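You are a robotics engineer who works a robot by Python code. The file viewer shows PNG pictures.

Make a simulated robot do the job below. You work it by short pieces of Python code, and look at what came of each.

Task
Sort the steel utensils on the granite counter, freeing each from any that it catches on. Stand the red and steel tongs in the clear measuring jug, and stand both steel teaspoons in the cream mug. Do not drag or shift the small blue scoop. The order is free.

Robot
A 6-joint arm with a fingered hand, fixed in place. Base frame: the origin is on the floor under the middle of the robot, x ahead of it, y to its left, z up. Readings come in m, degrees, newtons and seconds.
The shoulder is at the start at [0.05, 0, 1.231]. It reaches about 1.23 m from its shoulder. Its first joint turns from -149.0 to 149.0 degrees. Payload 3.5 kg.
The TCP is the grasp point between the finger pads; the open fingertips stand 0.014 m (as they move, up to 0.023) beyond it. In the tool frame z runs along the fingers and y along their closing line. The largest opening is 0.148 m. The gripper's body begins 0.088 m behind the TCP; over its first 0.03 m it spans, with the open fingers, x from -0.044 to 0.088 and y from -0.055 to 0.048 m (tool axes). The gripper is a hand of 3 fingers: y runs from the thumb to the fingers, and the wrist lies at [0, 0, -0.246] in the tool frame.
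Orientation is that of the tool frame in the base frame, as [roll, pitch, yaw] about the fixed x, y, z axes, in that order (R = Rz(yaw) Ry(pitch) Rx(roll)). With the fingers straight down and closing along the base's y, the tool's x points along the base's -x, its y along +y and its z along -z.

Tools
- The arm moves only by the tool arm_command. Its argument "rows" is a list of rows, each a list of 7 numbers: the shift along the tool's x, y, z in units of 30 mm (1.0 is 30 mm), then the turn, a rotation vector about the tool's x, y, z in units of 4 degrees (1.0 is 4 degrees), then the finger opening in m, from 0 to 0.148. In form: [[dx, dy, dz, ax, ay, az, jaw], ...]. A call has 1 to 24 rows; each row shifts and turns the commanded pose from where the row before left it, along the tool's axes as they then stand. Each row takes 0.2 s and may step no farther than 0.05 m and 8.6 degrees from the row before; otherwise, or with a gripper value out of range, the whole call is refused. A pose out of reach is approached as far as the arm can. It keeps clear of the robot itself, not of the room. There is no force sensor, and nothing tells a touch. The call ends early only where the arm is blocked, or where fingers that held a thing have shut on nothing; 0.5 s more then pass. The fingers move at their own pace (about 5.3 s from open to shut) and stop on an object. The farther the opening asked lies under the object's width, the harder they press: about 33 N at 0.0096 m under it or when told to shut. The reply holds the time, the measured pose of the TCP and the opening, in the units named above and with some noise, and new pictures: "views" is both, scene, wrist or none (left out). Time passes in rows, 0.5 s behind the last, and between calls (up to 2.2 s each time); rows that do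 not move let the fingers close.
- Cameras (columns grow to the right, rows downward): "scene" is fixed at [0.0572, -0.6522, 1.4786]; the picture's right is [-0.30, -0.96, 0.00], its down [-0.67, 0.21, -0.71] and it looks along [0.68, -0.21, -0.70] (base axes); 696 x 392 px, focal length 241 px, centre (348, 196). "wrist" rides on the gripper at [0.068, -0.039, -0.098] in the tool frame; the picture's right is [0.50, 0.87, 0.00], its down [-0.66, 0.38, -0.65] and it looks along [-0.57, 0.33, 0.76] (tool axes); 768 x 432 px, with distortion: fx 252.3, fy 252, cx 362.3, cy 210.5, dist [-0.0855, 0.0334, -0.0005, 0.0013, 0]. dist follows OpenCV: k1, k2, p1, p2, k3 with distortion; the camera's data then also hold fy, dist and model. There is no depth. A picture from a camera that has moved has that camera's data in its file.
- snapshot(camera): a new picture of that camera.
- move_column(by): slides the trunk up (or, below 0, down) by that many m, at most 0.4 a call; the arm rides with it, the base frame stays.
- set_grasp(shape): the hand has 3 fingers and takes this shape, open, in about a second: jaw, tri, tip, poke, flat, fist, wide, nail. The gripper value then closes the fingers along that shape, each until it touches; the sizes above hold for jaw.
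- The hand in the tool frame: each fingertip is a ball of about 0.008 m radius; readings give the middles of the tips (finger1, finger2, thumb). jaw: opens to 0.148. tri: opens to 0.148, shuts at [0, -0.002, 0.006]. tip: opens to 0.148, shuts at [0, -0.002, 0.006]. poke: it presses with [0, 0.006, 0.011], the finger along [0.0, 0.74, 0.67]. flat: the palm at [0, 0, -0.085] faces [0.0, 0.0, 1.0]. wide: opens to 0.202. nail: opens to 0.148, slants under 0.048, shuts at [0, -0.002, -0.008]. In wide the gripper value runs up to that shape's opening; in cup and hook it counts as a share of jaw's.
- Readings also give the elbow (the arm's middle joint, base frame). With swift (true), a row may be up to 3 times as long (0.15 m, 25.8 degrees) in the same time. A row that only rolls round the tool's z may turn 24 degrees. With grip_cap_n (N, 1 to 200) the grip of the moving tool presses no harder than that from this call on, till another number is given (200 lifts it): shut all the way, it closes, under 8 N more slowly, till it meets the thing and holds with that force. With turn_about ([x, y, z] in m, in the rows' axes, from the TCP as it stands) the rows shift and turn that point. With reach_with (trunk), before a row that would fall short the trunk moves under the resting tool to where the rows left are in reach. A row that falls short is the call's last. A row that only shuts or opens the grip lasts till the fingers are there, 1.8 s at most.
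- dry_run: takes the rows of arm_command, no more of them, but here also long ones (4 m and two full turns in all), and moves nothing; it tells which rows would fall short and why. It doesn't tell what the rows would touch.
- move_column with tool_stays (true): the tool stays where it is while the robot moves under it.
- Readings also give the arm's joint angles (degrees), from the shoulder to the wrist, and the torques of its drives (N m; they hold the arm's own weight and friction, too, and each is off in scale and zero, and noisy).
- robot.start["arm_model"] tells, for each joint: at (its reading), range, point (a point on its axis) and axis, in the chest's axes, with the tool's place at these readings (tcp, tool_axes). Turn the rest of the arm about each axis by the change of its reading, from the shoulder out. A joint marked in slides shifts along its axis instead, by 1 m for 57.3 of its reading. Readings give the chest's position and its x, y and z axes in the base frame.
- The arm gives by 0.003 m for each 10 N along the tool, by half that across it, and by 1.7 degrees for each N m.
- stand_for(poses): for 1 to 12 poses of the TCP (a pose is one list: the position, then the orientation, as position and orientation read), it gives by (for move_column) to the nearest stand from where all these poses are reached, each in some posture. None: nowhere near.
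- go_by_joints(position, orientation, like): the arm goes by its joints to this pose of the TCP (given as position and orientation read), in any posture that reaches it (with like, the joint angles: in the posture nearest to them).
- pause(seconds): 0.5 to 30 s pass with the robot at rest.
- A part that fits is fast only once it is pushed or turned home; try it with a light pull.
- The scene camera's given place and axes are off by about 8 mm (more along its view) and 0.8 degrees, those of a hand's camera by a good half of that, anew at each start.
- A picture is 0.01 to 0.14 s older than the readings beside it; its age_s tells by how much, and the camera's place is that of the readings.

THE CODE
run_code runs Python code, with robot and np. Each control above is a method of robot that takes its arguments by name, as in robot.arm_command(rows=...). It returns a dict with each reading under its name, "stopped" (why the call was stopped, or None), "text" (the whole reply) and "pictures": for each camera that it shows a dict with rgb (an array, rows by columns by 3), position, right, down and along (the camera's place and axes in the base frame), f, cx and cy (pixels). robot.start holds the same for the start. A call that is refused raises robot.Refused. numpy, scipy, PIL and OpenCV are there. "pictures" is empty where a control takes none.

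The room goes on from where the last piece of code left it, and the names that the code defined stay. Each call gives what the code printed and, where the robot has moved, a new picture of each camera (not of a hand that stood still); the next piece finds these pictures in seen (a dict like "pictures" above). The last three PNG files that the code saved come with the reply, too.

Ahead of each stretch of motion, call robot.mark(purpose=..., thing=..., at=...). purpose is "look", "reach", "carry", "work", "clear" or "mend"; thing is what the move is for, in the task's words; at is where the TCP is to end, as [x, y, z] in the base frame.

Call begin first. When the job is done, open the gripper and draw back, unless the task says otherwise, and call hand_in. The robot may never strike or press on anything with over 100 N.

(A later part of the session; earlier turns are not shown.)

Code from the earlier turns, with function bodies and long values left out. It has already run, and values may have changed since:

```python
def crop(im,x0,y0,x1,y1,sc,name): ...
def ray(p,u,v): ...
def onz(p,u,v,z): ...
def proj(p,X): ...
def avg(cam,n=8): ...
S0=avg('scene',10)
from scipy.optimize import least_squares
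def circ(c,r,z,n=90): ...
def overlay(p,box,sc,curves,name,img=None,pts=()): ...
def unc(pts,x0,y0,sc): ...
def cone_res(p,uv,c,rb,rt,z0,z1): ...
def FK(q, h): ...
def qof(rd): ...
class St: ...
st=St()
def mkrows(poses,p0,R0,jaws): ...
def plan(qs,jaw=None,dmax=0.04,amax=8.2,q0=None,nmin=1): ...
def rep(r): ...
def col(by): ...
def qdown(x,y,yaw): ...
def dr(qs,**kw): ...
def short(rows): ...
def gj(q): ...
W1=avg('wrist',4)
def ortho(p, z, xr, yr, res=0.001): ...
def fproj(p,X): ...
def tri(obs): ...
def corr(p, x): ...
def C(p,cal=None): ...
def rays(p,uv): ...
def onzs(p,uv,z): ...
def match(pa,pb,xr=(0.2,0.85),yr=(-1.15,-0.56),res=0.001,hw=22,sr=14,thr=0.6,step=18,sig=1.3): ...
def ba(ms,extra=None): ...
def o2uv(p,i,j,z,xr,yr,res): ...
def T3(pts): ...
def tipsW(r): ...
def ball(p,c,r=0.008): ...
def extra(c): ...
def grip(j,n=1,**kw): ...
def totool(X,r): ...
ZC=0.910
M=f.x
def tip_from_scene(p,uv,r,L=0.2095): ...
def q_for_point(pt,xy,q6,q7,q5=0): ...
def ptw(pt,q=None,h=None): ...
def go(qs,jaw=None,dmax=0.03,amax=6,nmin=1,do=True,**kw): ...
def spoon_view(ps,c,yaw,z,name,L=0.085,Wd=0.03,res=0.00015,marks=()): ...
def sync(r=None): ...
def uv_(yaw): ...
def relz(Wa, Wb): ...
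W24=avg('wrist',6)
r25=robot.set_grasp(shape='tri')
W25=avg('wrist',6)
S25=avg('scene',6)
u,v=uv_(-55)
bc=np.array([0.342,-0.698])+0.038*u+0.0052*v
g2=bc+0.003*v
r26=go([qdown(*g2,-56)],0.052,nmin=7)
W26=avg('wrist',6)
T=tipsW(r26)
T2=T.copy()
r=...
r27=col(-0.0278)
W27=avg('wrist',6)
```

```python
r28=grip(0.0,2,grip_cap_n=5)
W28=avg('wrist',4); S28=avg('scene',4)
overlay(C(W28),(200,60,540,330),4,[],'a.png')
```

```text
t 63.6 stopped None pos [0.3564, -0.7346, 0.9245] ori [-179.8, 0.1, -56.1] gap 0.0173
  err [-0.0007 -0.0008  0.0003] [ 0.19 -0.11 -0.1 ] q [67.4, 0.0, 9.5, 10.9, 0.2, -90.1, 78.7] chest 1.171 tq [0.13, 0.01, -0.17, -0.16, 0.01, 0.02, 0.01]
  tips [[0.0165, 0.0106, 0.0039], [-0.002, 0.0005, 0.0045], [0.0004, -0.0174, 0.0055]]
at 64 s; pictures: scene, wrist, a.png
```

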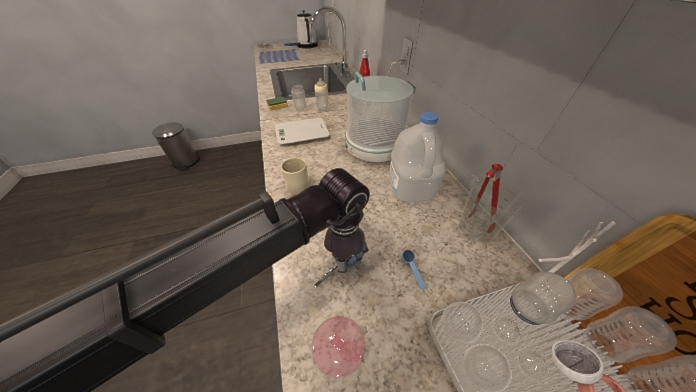

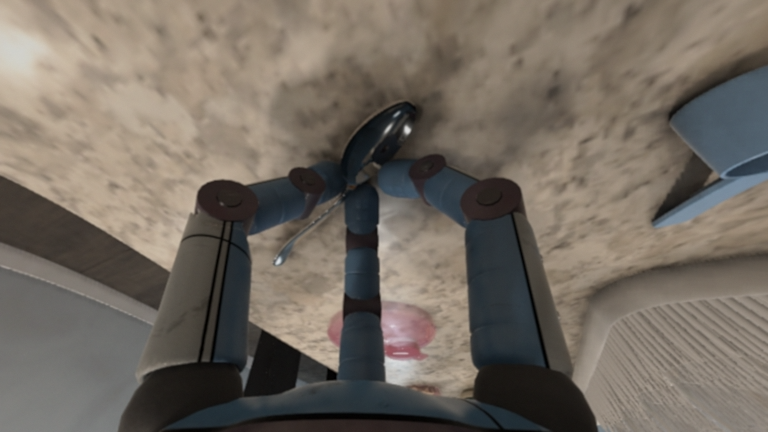

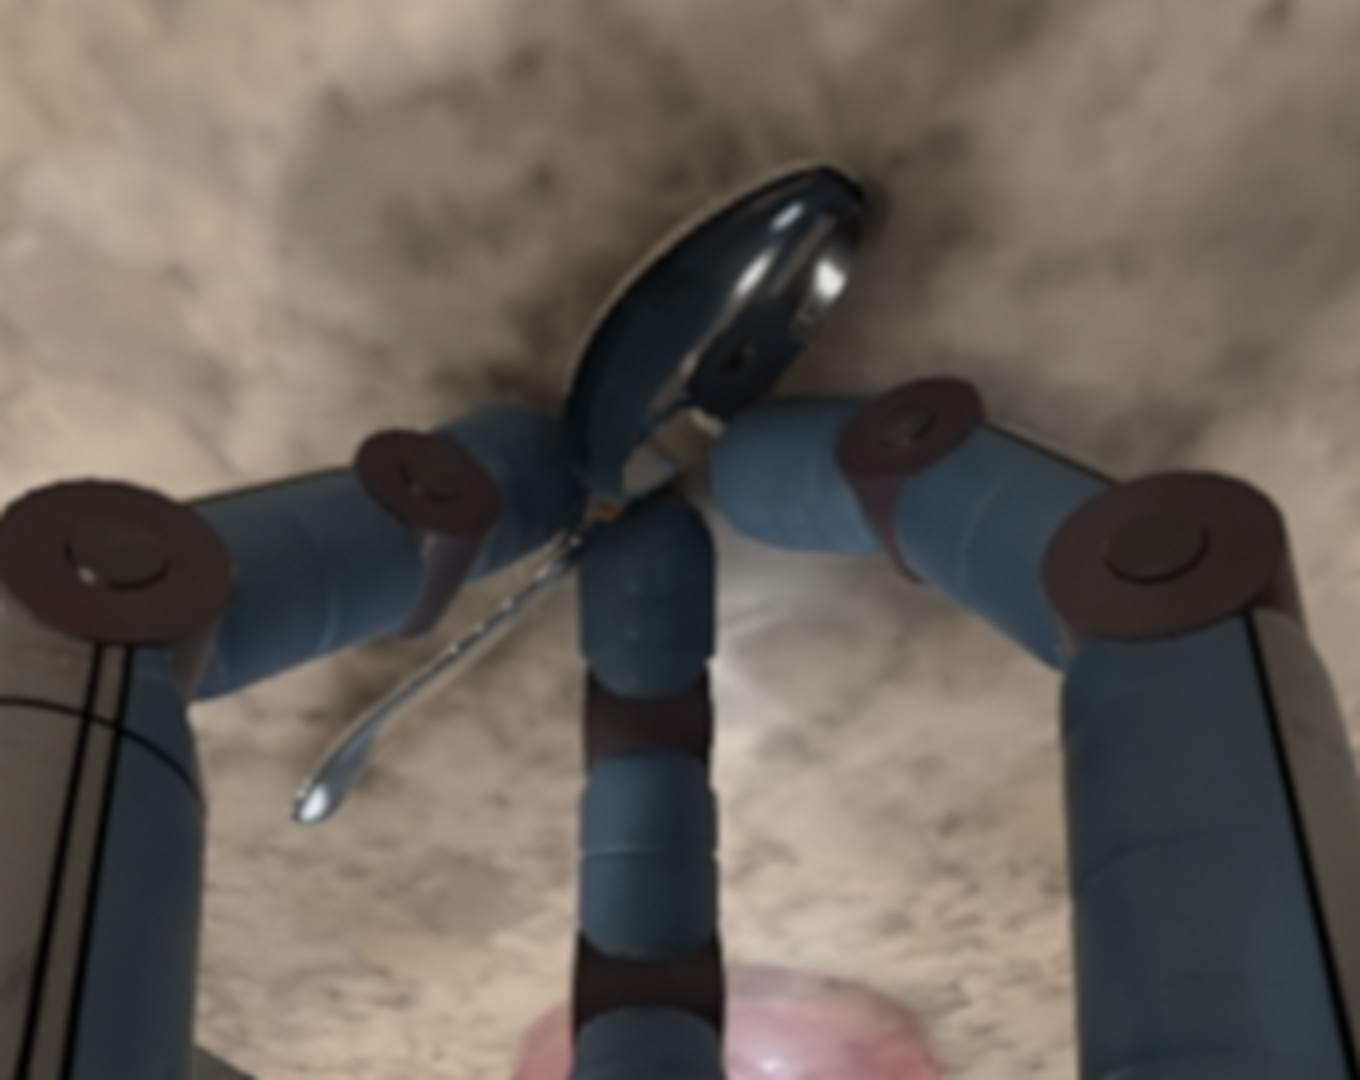

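```python
robot.mark(purpose='carry',thing='steel teaspoon',at=[0.68,-0.66,1.035])
r29=col(0.015)
W29=avg('wrist',4); S29=avg('scene',4)
overlay(C(W29),(200,60,540,330),4,[],'a.png'); crop(S29['rgb'],290,220,390,310,10,'b.png')
```

```text
t 64.6 stopped None pos [0.3568, -0.7337, 0.9392] ori [-179.8, 0.2, -56.0] gap 0.0139
  err [-0.0003  0.0001  0.    ] [ 0.28 -0.05 -0.  ] q [67.4, 0.0, 9.5, 10.9, 0.2, -90.1, 78.7] chest 1.1858 tq [0.67, 0.02, 0.04, 0.06, 0.07, 0.02, -0.03]
  tips [[0.0147, 0.0076, 0.0044], [0.0003, 0.0011, 0.0041], [-0.0001, -0.0149, 0.0045]]
at 65 s; pictures: scene, wrist, a.png, b.png
```

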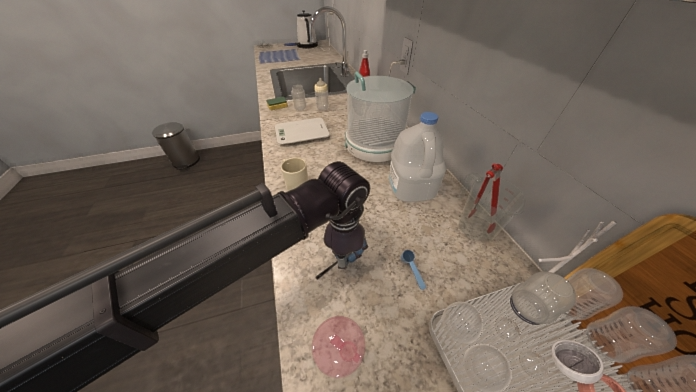

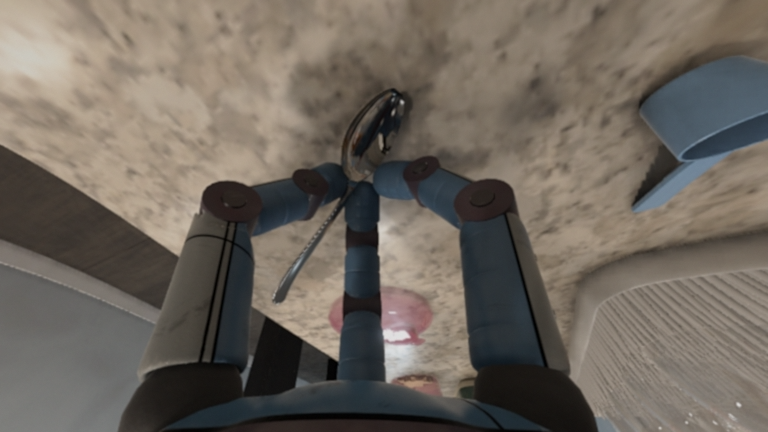

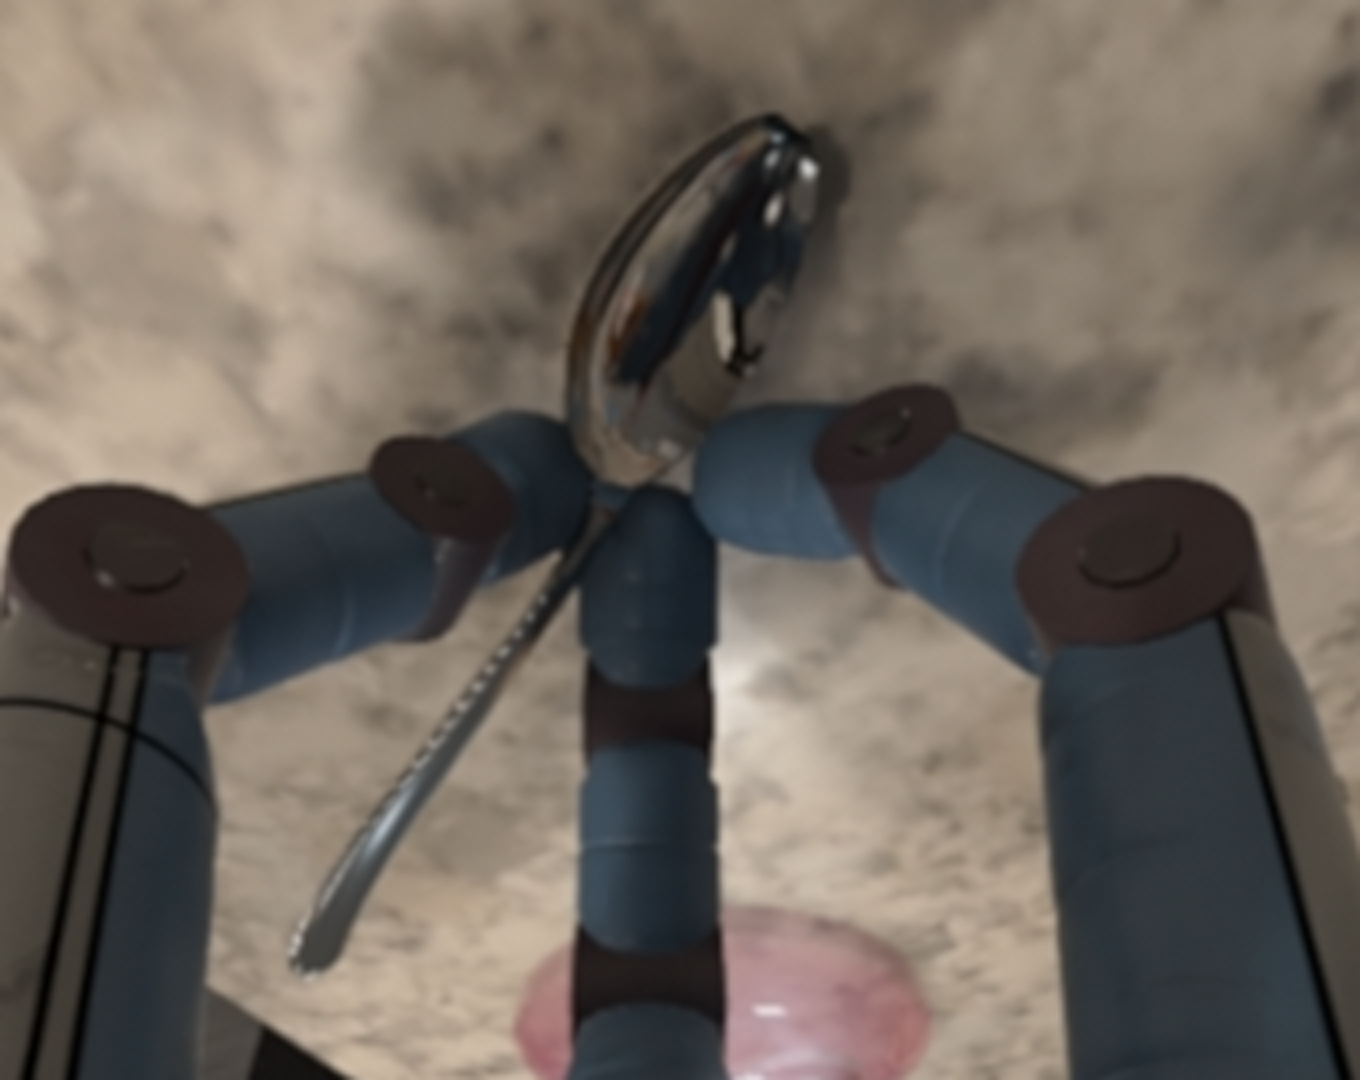

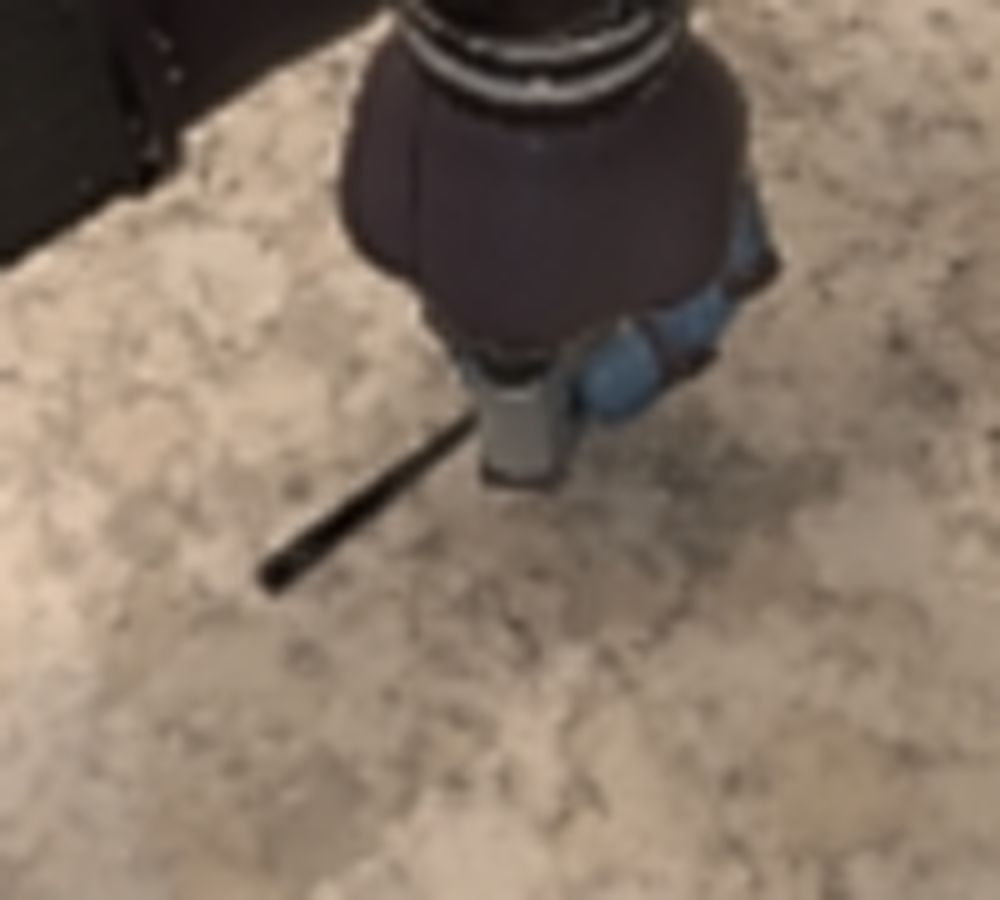

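```python
X=tri([(C(W29),(277,301.5)),(C(S29),(316,277.5))]); print('end',X,totool(X[0],r29))
r30=col(0.02)
W30=avg('wrist',4); S30=avg('scene',4)
overlay(C(W30),(200,60,540,400),3,[],'a.png'); crop(S30['rgb'],290,220,390,310,10,'b.png')
```

```text
end (array([ 0.3203, -0.6581,  0.9578]), [0.0003, 0.0003]) [-0.0832 -0.0121 -0.0183]
t 65.5 stopped None pos [0.3565, -0.7334, 0.9594] ori [-179.8, 0.2, -56.0] gap 0.0139
  err [-0.0006  0.0004  0.0002] [ 0.28 -0.05 -0.  ] q [67.4, 0.0, 9.5, 10.9, 0.2, -90.1, 78.7] chest 1.2044 tq [0.12, 0.03, -0.42, 0.13, 0.03, 0.02, 0.0]
  tips [[0.0147, 0.0076, 0.0044], [-0.001, 0.0005, 0.0043], [-0.0001, -0.0149, 0.0045]]
at 65 s; pictures: scene, wrist, a.png, b.png
```

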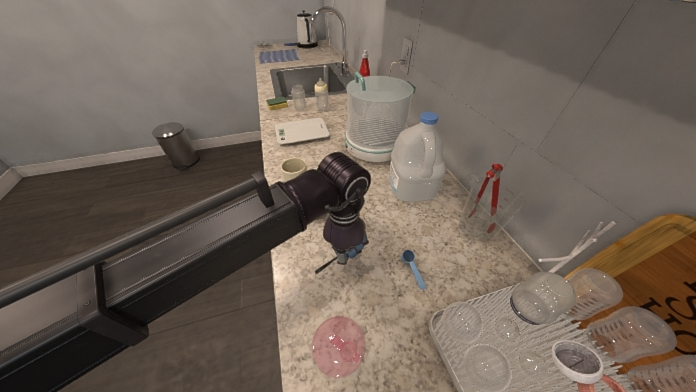

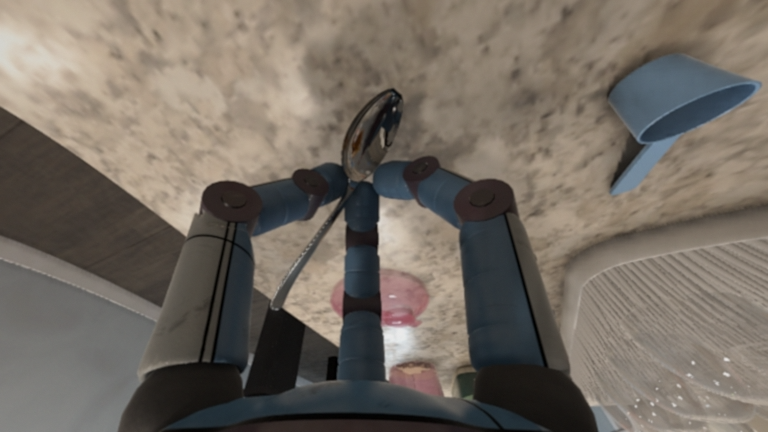

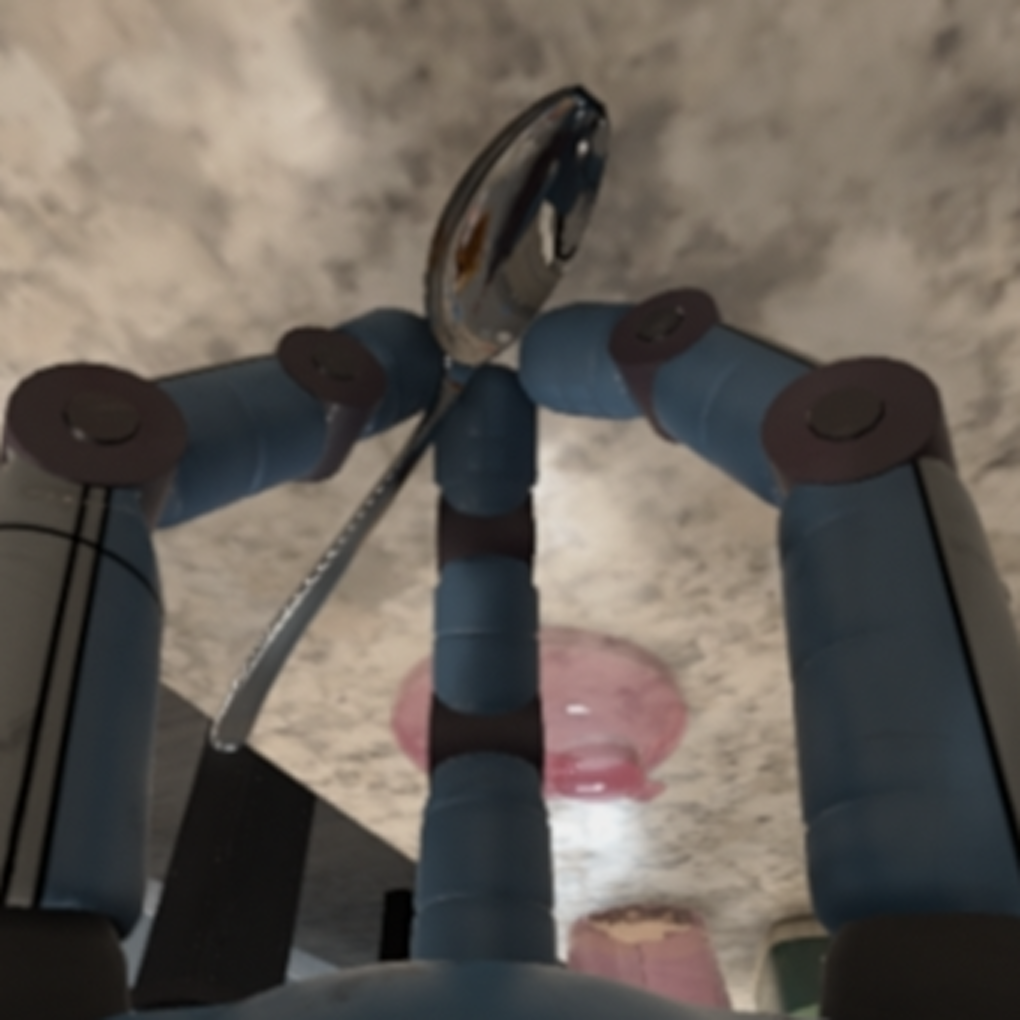

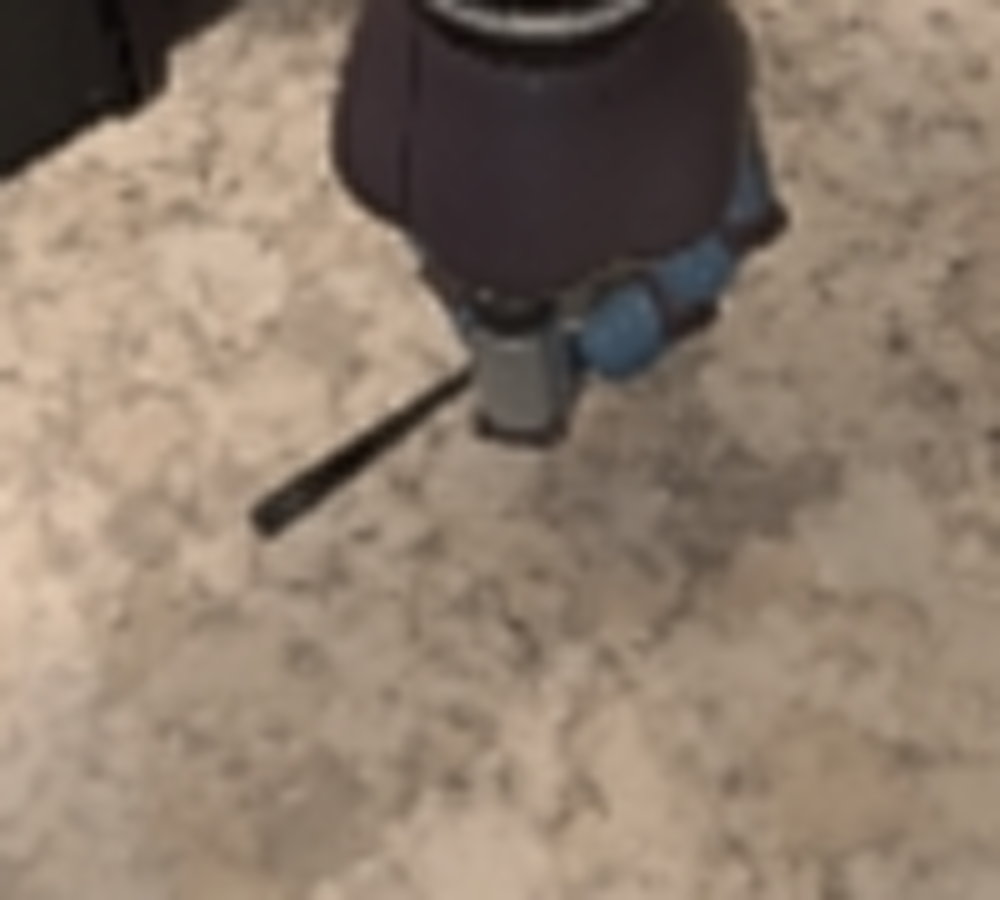

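```python
X=tri([(C(W30),(274.5,309)),(C(S30),(315.5,272))]); print('end',X,totool(X[0],r30)); end_t=totool(X[0],r30)
neck_t=np.array([0.002,-0.008,0.003]); mid_t=0.55*end_t+0.45*neck_t
MUG=M[:2].copy()
qf=q_for_point(mid_t,MUG,-5,97)
print(qf,'end',ptw(end_t,qf)-[*MUG,0],'neck',ptw(neck_t,qf)-[*MUG,0],'knuckle2',ptw([-0.049,0.028,-0.04],qf)-[*MUG,0])
qf=q_for_point(mid_t,MUG,-5,76)
print(qf,'end',ptw(end_t,qf)-[*MUG,0],'neck',ptw(neck_t,qf)-[*MUG,0],'knuckle2',ptw([-0.049,0.028,-0.04],qf)-[*MUG,0])
way=[q_for_point(mid_t,(0.49,-0.735),-42,77),qf]
robot.mark(purpose='carry',thing='steel teaspoon',at=[*FK(qf,st.h)[0][:2].round(3).tolist(),1.05])
r31=go(way,dmax=0.028,amax=5)
W31=avg('wrist',4); S31=avg('scene',4)
overlay(C(W31),(150,60,540,400),3,[circ(M,M[3],ZC+M[4])],'a.png',pts=[ptw(end_t)]); overlay(C(S31),(240,70,370,210),7,[circ(M,M[3],ZC+M[4])],'b.png',pts=[ptw(end_t)])
```

```text
end (array([ 0.3206, -0.6589,  0.9835]), [0.0005, 0.0005]) [-0.0819 -0.012  -0.0238]
[47.1139451   0.68943307  0.         -5.         97.        ] end [-0.00570541  0.01552903  1.10603681] neck [ 0.00697328 -0.01897992  1.18617315] knuckle2 [-0.04706821 -0.00416772  1.13512302]
[46.09841842  0.68980133  0.         -5.         76.        ] end [-0.01589387  0.00586196  1.1035033 ] neck [ 0.01942584 -0.00716462  1.18322956] knuckle2 [-0.04680074 -0.00651609  1.14635653]
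plan rows 20 k 1 dz 0 ok True
t 70.2 stopped None pos [0.6973, -0.6737, 1.1835] ori [110.7, -75.4, 23.9] gap 0.0
  err [-0.0007 -0.0003  0.    ] [ 0.29 -0.14  0.06] q [46.1, 0.0, 6.5, 7.8, -1.0, -5.1, 77.3] chest 1.2044 tq [-0.36, 0.0, 0.34, 0.3, -0.05, 1.14, 0.1]
  tips [[0.0074, 0.0052, 0.0075], [-0.0043, 0.0035, 0.0074], [0.0, -0.0081, 0.0076]]
at 70 s; pictures: scene, wrist, a.png, b.png
```

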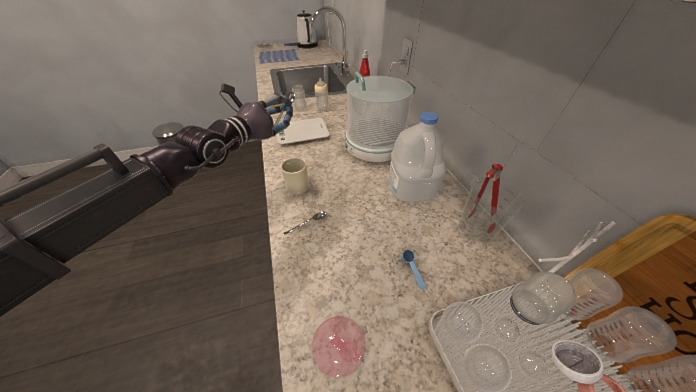

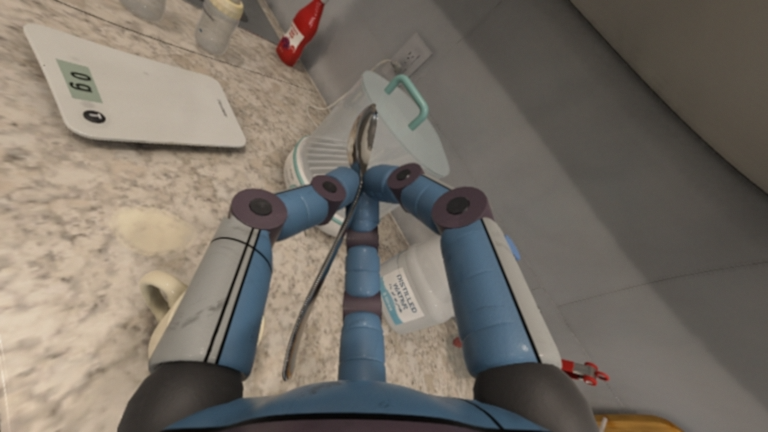

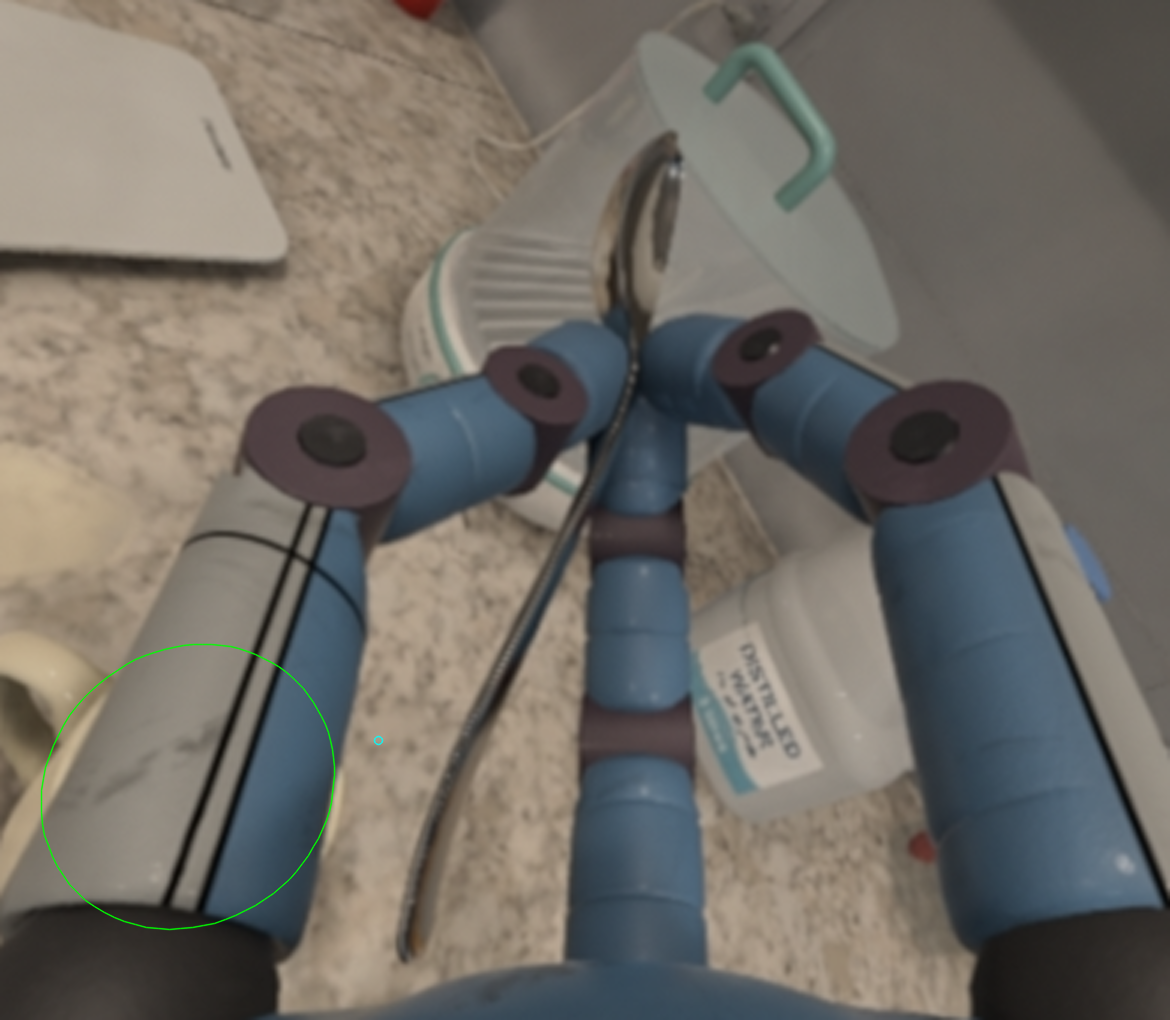

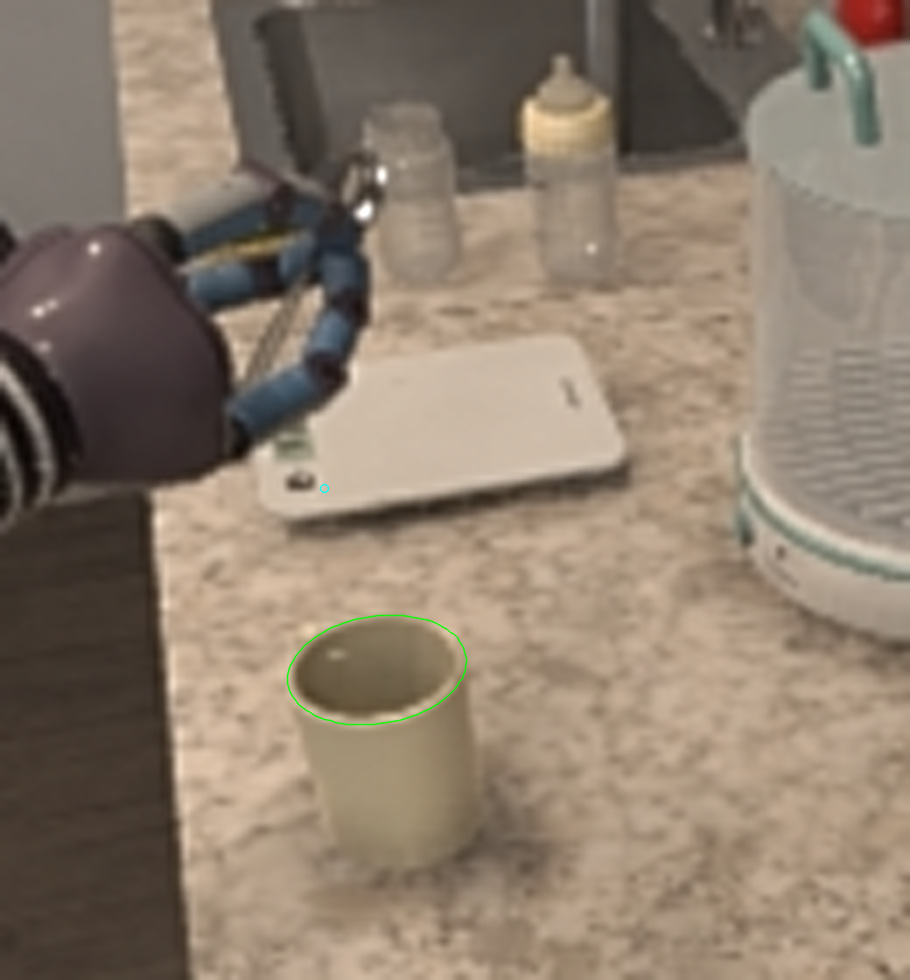

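```python
X=tri([(C(W31),(374.5,104.5)),(C(S31),(292.5,91.5))]); print('tip',X,totool(X[0],r31)); btip_t=totool(X[0],r31)
def on_sphere(p,uv,c,L):
    o,d=ray(C(p),*uv); b=d@(c-o); disc=b*b-((c-o)@(c-o)-L*L)
    return [(o+d*(b+s*np.sqrt(max(disc,0)))).round(4) for s in(-1,1)]
print([totool(x,r31) for x in on_sphere(W31,(285,379),X[0],0.136)])
bm_t=np.array([0.008,0,0.02])
qf=q_for_point(bm_t,MUG,-102,85); print(qf)
robot.mark(purpose='carry',thing='steel teaspoon',at=[*FK(qf,st.h)[0][:2].round(3).tolist(),1.02])
r=col(0.105)
if not r['stopped']:
    r32=go([q_for_point(bm_t,MUG,-30,78),q_for_point(bm_t,MUG,-65,82),qf],dmax=0.028,amax=6)
W32=avg('wrist',4); S32=avg('scene',4)
overlay(C(W32),(150,30,540,420),3,[circ(M,M[3],ZC+M[4])],'a.png'); overlay(C(S32),(240,70,370,210),7,[circ(M,M[3],ZC+M[4])],'b.png')
```

```text
tip (array([ 0.7424, -0.7011,  1.2044]), [0.0017, 0.0017]) [ 0.0278 -0.007   0.049 ]
[array([ 0.0175, -0.0232, -0.0856]), array([-0.0319, -0.0108, -0.0732])]
[  46.19068991    0.96636957    0.         -102.           85.        ]
t 71.9 stopped None pos [0.6973, -0.6739, 1.2869] ori [110.8, -75.3, 23.6] gap 0.0
  err [-0.0007 -0.0005 -0.0016] [ 0.27 -0.04 -0.15] q [46.1, 0.0, 6.5, 7.8, -1.2, -5.1, 77.6] chest 1.3101 tq [0.31, 0.02, 0.26, -0.44, 0.07, 1.0, -0.02]
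  tips [[0.0074, 0.0052, 0.0075], [-0.0043, 0.0035, 0.0074], [0.0, -0.0081, 0.0076]]
plan rows 17 k 1 dz 0 ok True
t 75.8 stopped None pos [0.6824, -0.6599, 1.0703] ori [-178.7, 11.9, -41.1] gap 0.0
  err [-0.0012  0.0006  0.0007] [ 0.14 -0.19 -0.07] q [46.3, 0.0, 14.5, 15.7, 0.3, -102.0, 85.0] chest 1.3103 tq [0.52, 0.0, 0.65, 0.68, 0.07, -0.27, 0.0]
  tips [[0.0074, 0.0052, 0.0075], [-0.0043, 0.0035, 0.0074], [0.0, -0.0081, 0.0076]]
at 76 s; pictures: scene, wrist, a.png, b.png
```

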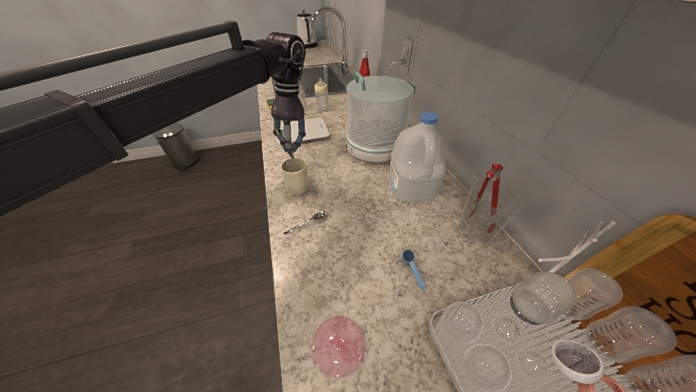

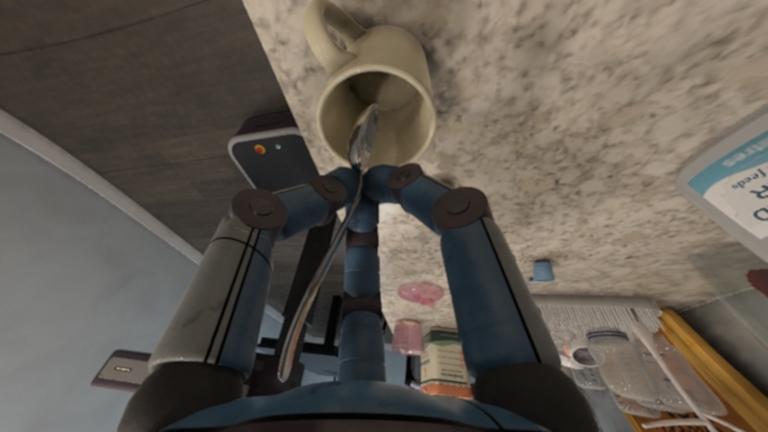

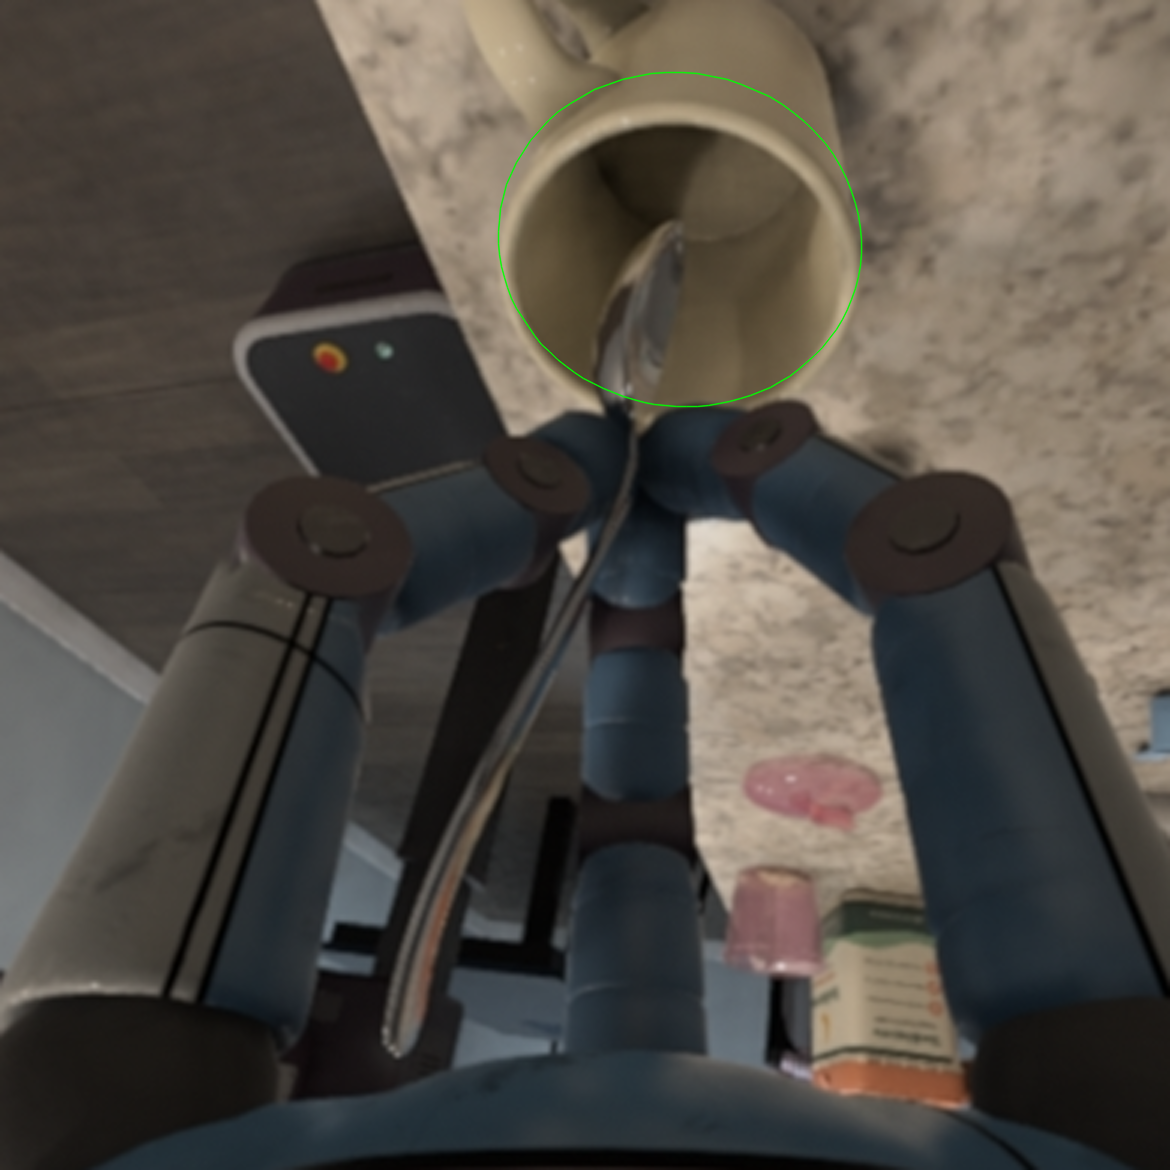

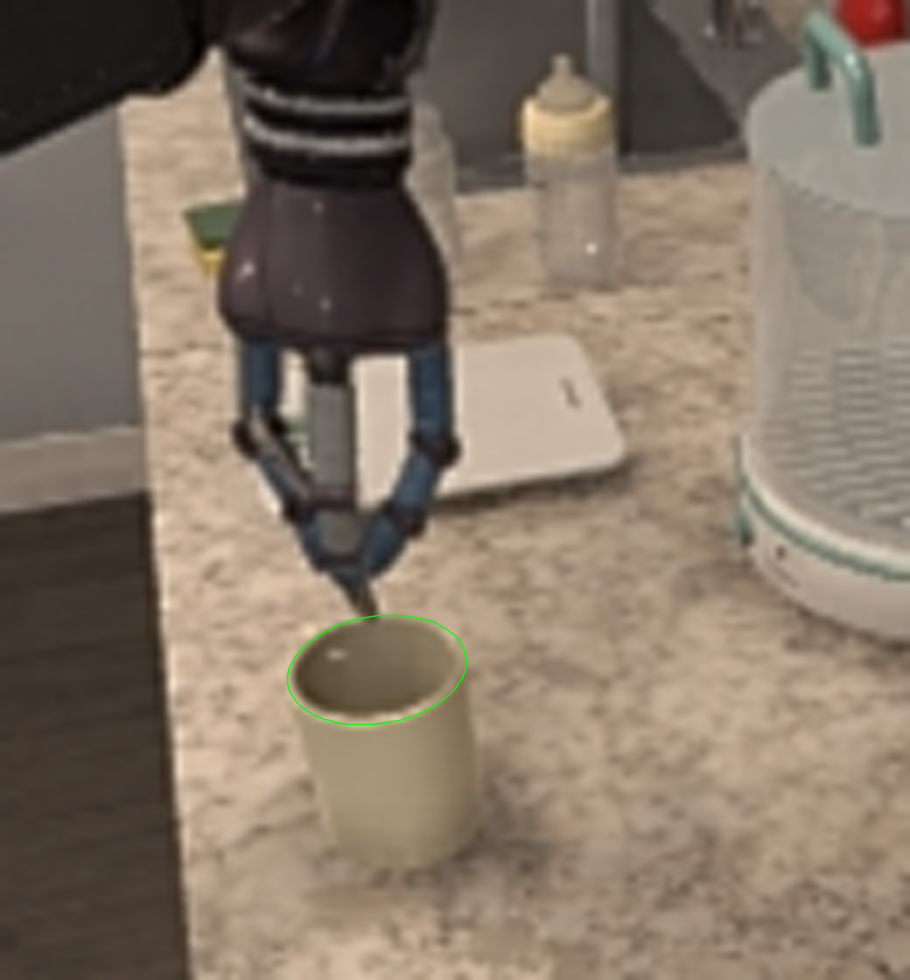

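```python
rimW=unc([(507,260),(560,150),(665,113),(780,155),(852,270),(815,370),(540,360)],150,30,3)
rimW1=unc([(1068,90),(1085,155),(1150,185),(1250,157),(1350,88),(1430,10),(1085,10)],0,0,2)
rimS=unc([(162,305),(230,212),(360,185),(470,215),(505,275),(430,365),(300,392),(200,365)],270,145,14)
def rimres(x):
    o=[]
    for p,uv,s in ((W32,rimW,0.0007),(W1,rimW1,0.001),(S0,rimS,0.0015)):
        o.append((np.linalg.norm(onzs(C(p),uv,x[2])[:,:2]-x[:2],axis=1)-x[3])/s)
    return np.concatenate(o)
f=least_squares(rimres,[*MUG,1.0,0.038],x_scale=0.01); print(f.x.round(4),f.fun.round(1)); MUG=f.x[:2]; ZR=f.x[2]; RR=f.x[3]
print('tcp',ptw([0,0,0])[:2]-MUG,'tip',ptw(btip_t)-[*MUG,0])
if np.linalg.norm(ptw(btip_t)[:2]-MUG)<0.024:
    dz=ZR+0.006-ptw([0,0,0])[2]; print(dz)
    r33=col(dz)
    W33=avg('wrist',4); S33=avg('scene',4)
    overlay(C(W33),(150,30,540,420),3,[circ(MUG,RR,ZR)],'a.png'); overlay(C(S33),(240,70,370,210),7,[],'b.png')
```

```text
[ 0.6823 -0.6621  1.0045  0.0379] [-0.5  0.7  0.7 -1.3  0.3  0.1  0.5 -0.2  0.  -0.4  0.2  0.8  0.2 -0.2
 -0.5 -0.  -1.1 -0.5  0.4  0.7 -0.  -0.4]
tcp [0.00131814 0.00154855] tip [ 0.01938598 -0.00371295  1.0160088 ]
-0.05909901456507738
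t 77.0 stopped None pos [0.6836, -0.6612, 1.0121] ori [-178.7, 11.9, -41.1] gap 0.0
  err [-0.     -0.0007  0.0016] [ 0.14 -0.19 -0.07] q [46.3, 0.0, 14.5, 15.7, 0.2, -101.9, 85.0] chest 1.2513 tq [-0.06, 0.0, 0.17, 0.16, 0.01, -0.24, 0.0]
  tips [[0.0074, 0.0052, 0.0075], [-0.0043, 0.0035, 0.0074], [0.0, -0.0081, 0.0076]]
at 77 s; pictures: scene, wrist, a.png, b.png
```

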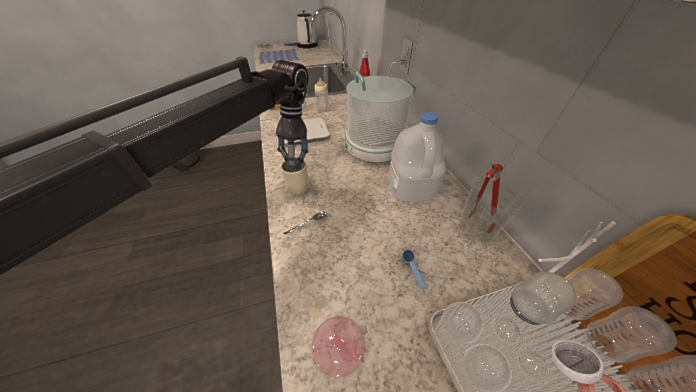

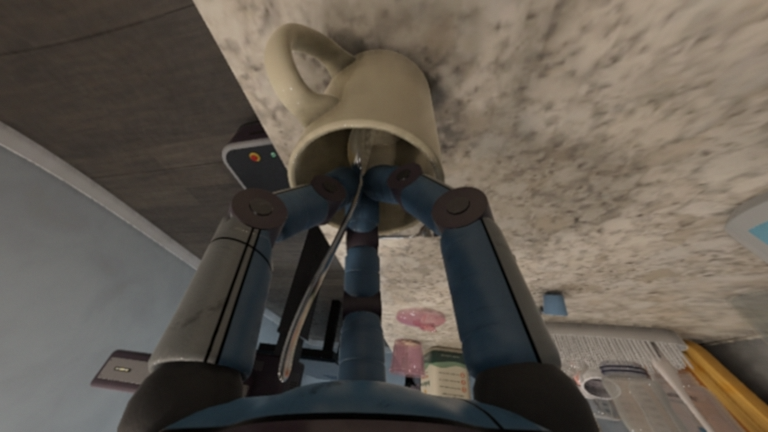

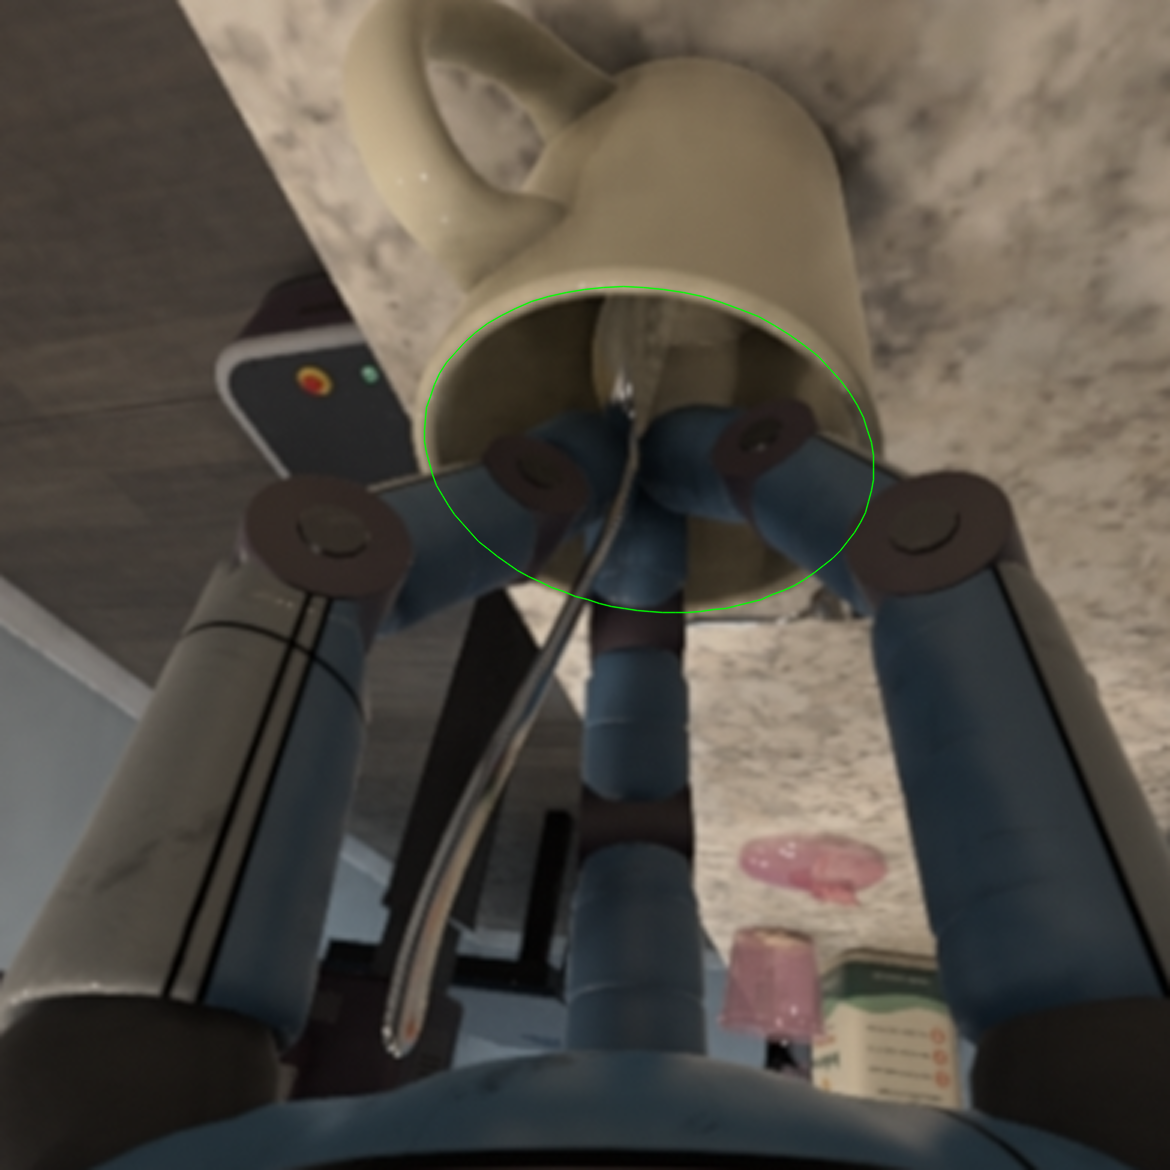

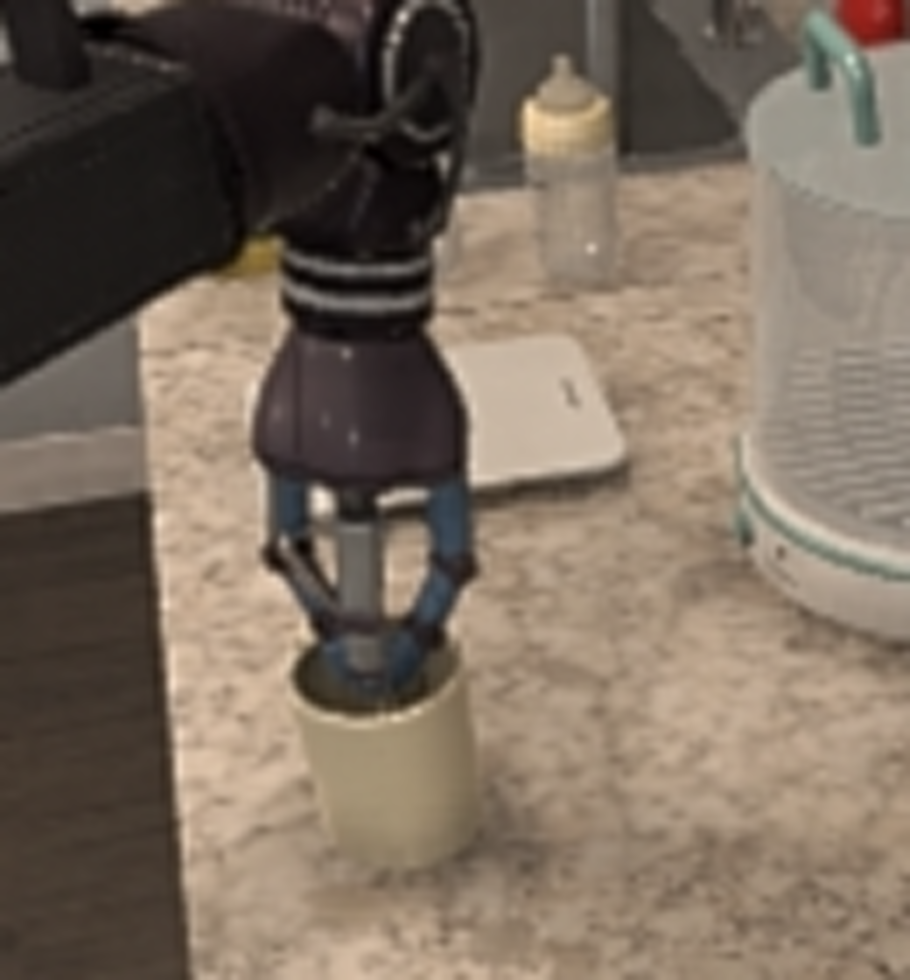

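```python
robot.mark(purpose='clear',thing='steel teaspoon',at=[0.683,-0.661,1.06])
r34=grip(0.024)
W34=avg('wrist',4); S34=avg('scene',4)
overlay(C(W34),(200,60,540,330),4,[],'a.png'); overlay(C(S34),(250,110,340,210),10,[],'b.png')
```

```text
t 78.2 stopped None pos [0.6835, -0.6608, 1.0123] ori [-178.8, 11.8, -41.1] gap 0.0252
  err [-0.0001 -0.0003  0.0018] [ 0.   -0.21 -0.05] q [46.3, 0.0, 14.5, 15.6, 0.2, -101.8, 85.0] chest 1.2514 tq [0.21, 0.04, 0.77, 0.59, -0.09, 0.11, -0.02]
  tips [[0.0175, 0.0098, 0.0047], [-0.0168, 0.0101, 0.0062], [0.0002, -0.0197, 0.0053]]
at 78 s; pictures: scene, wrist, a.png, b.png
```

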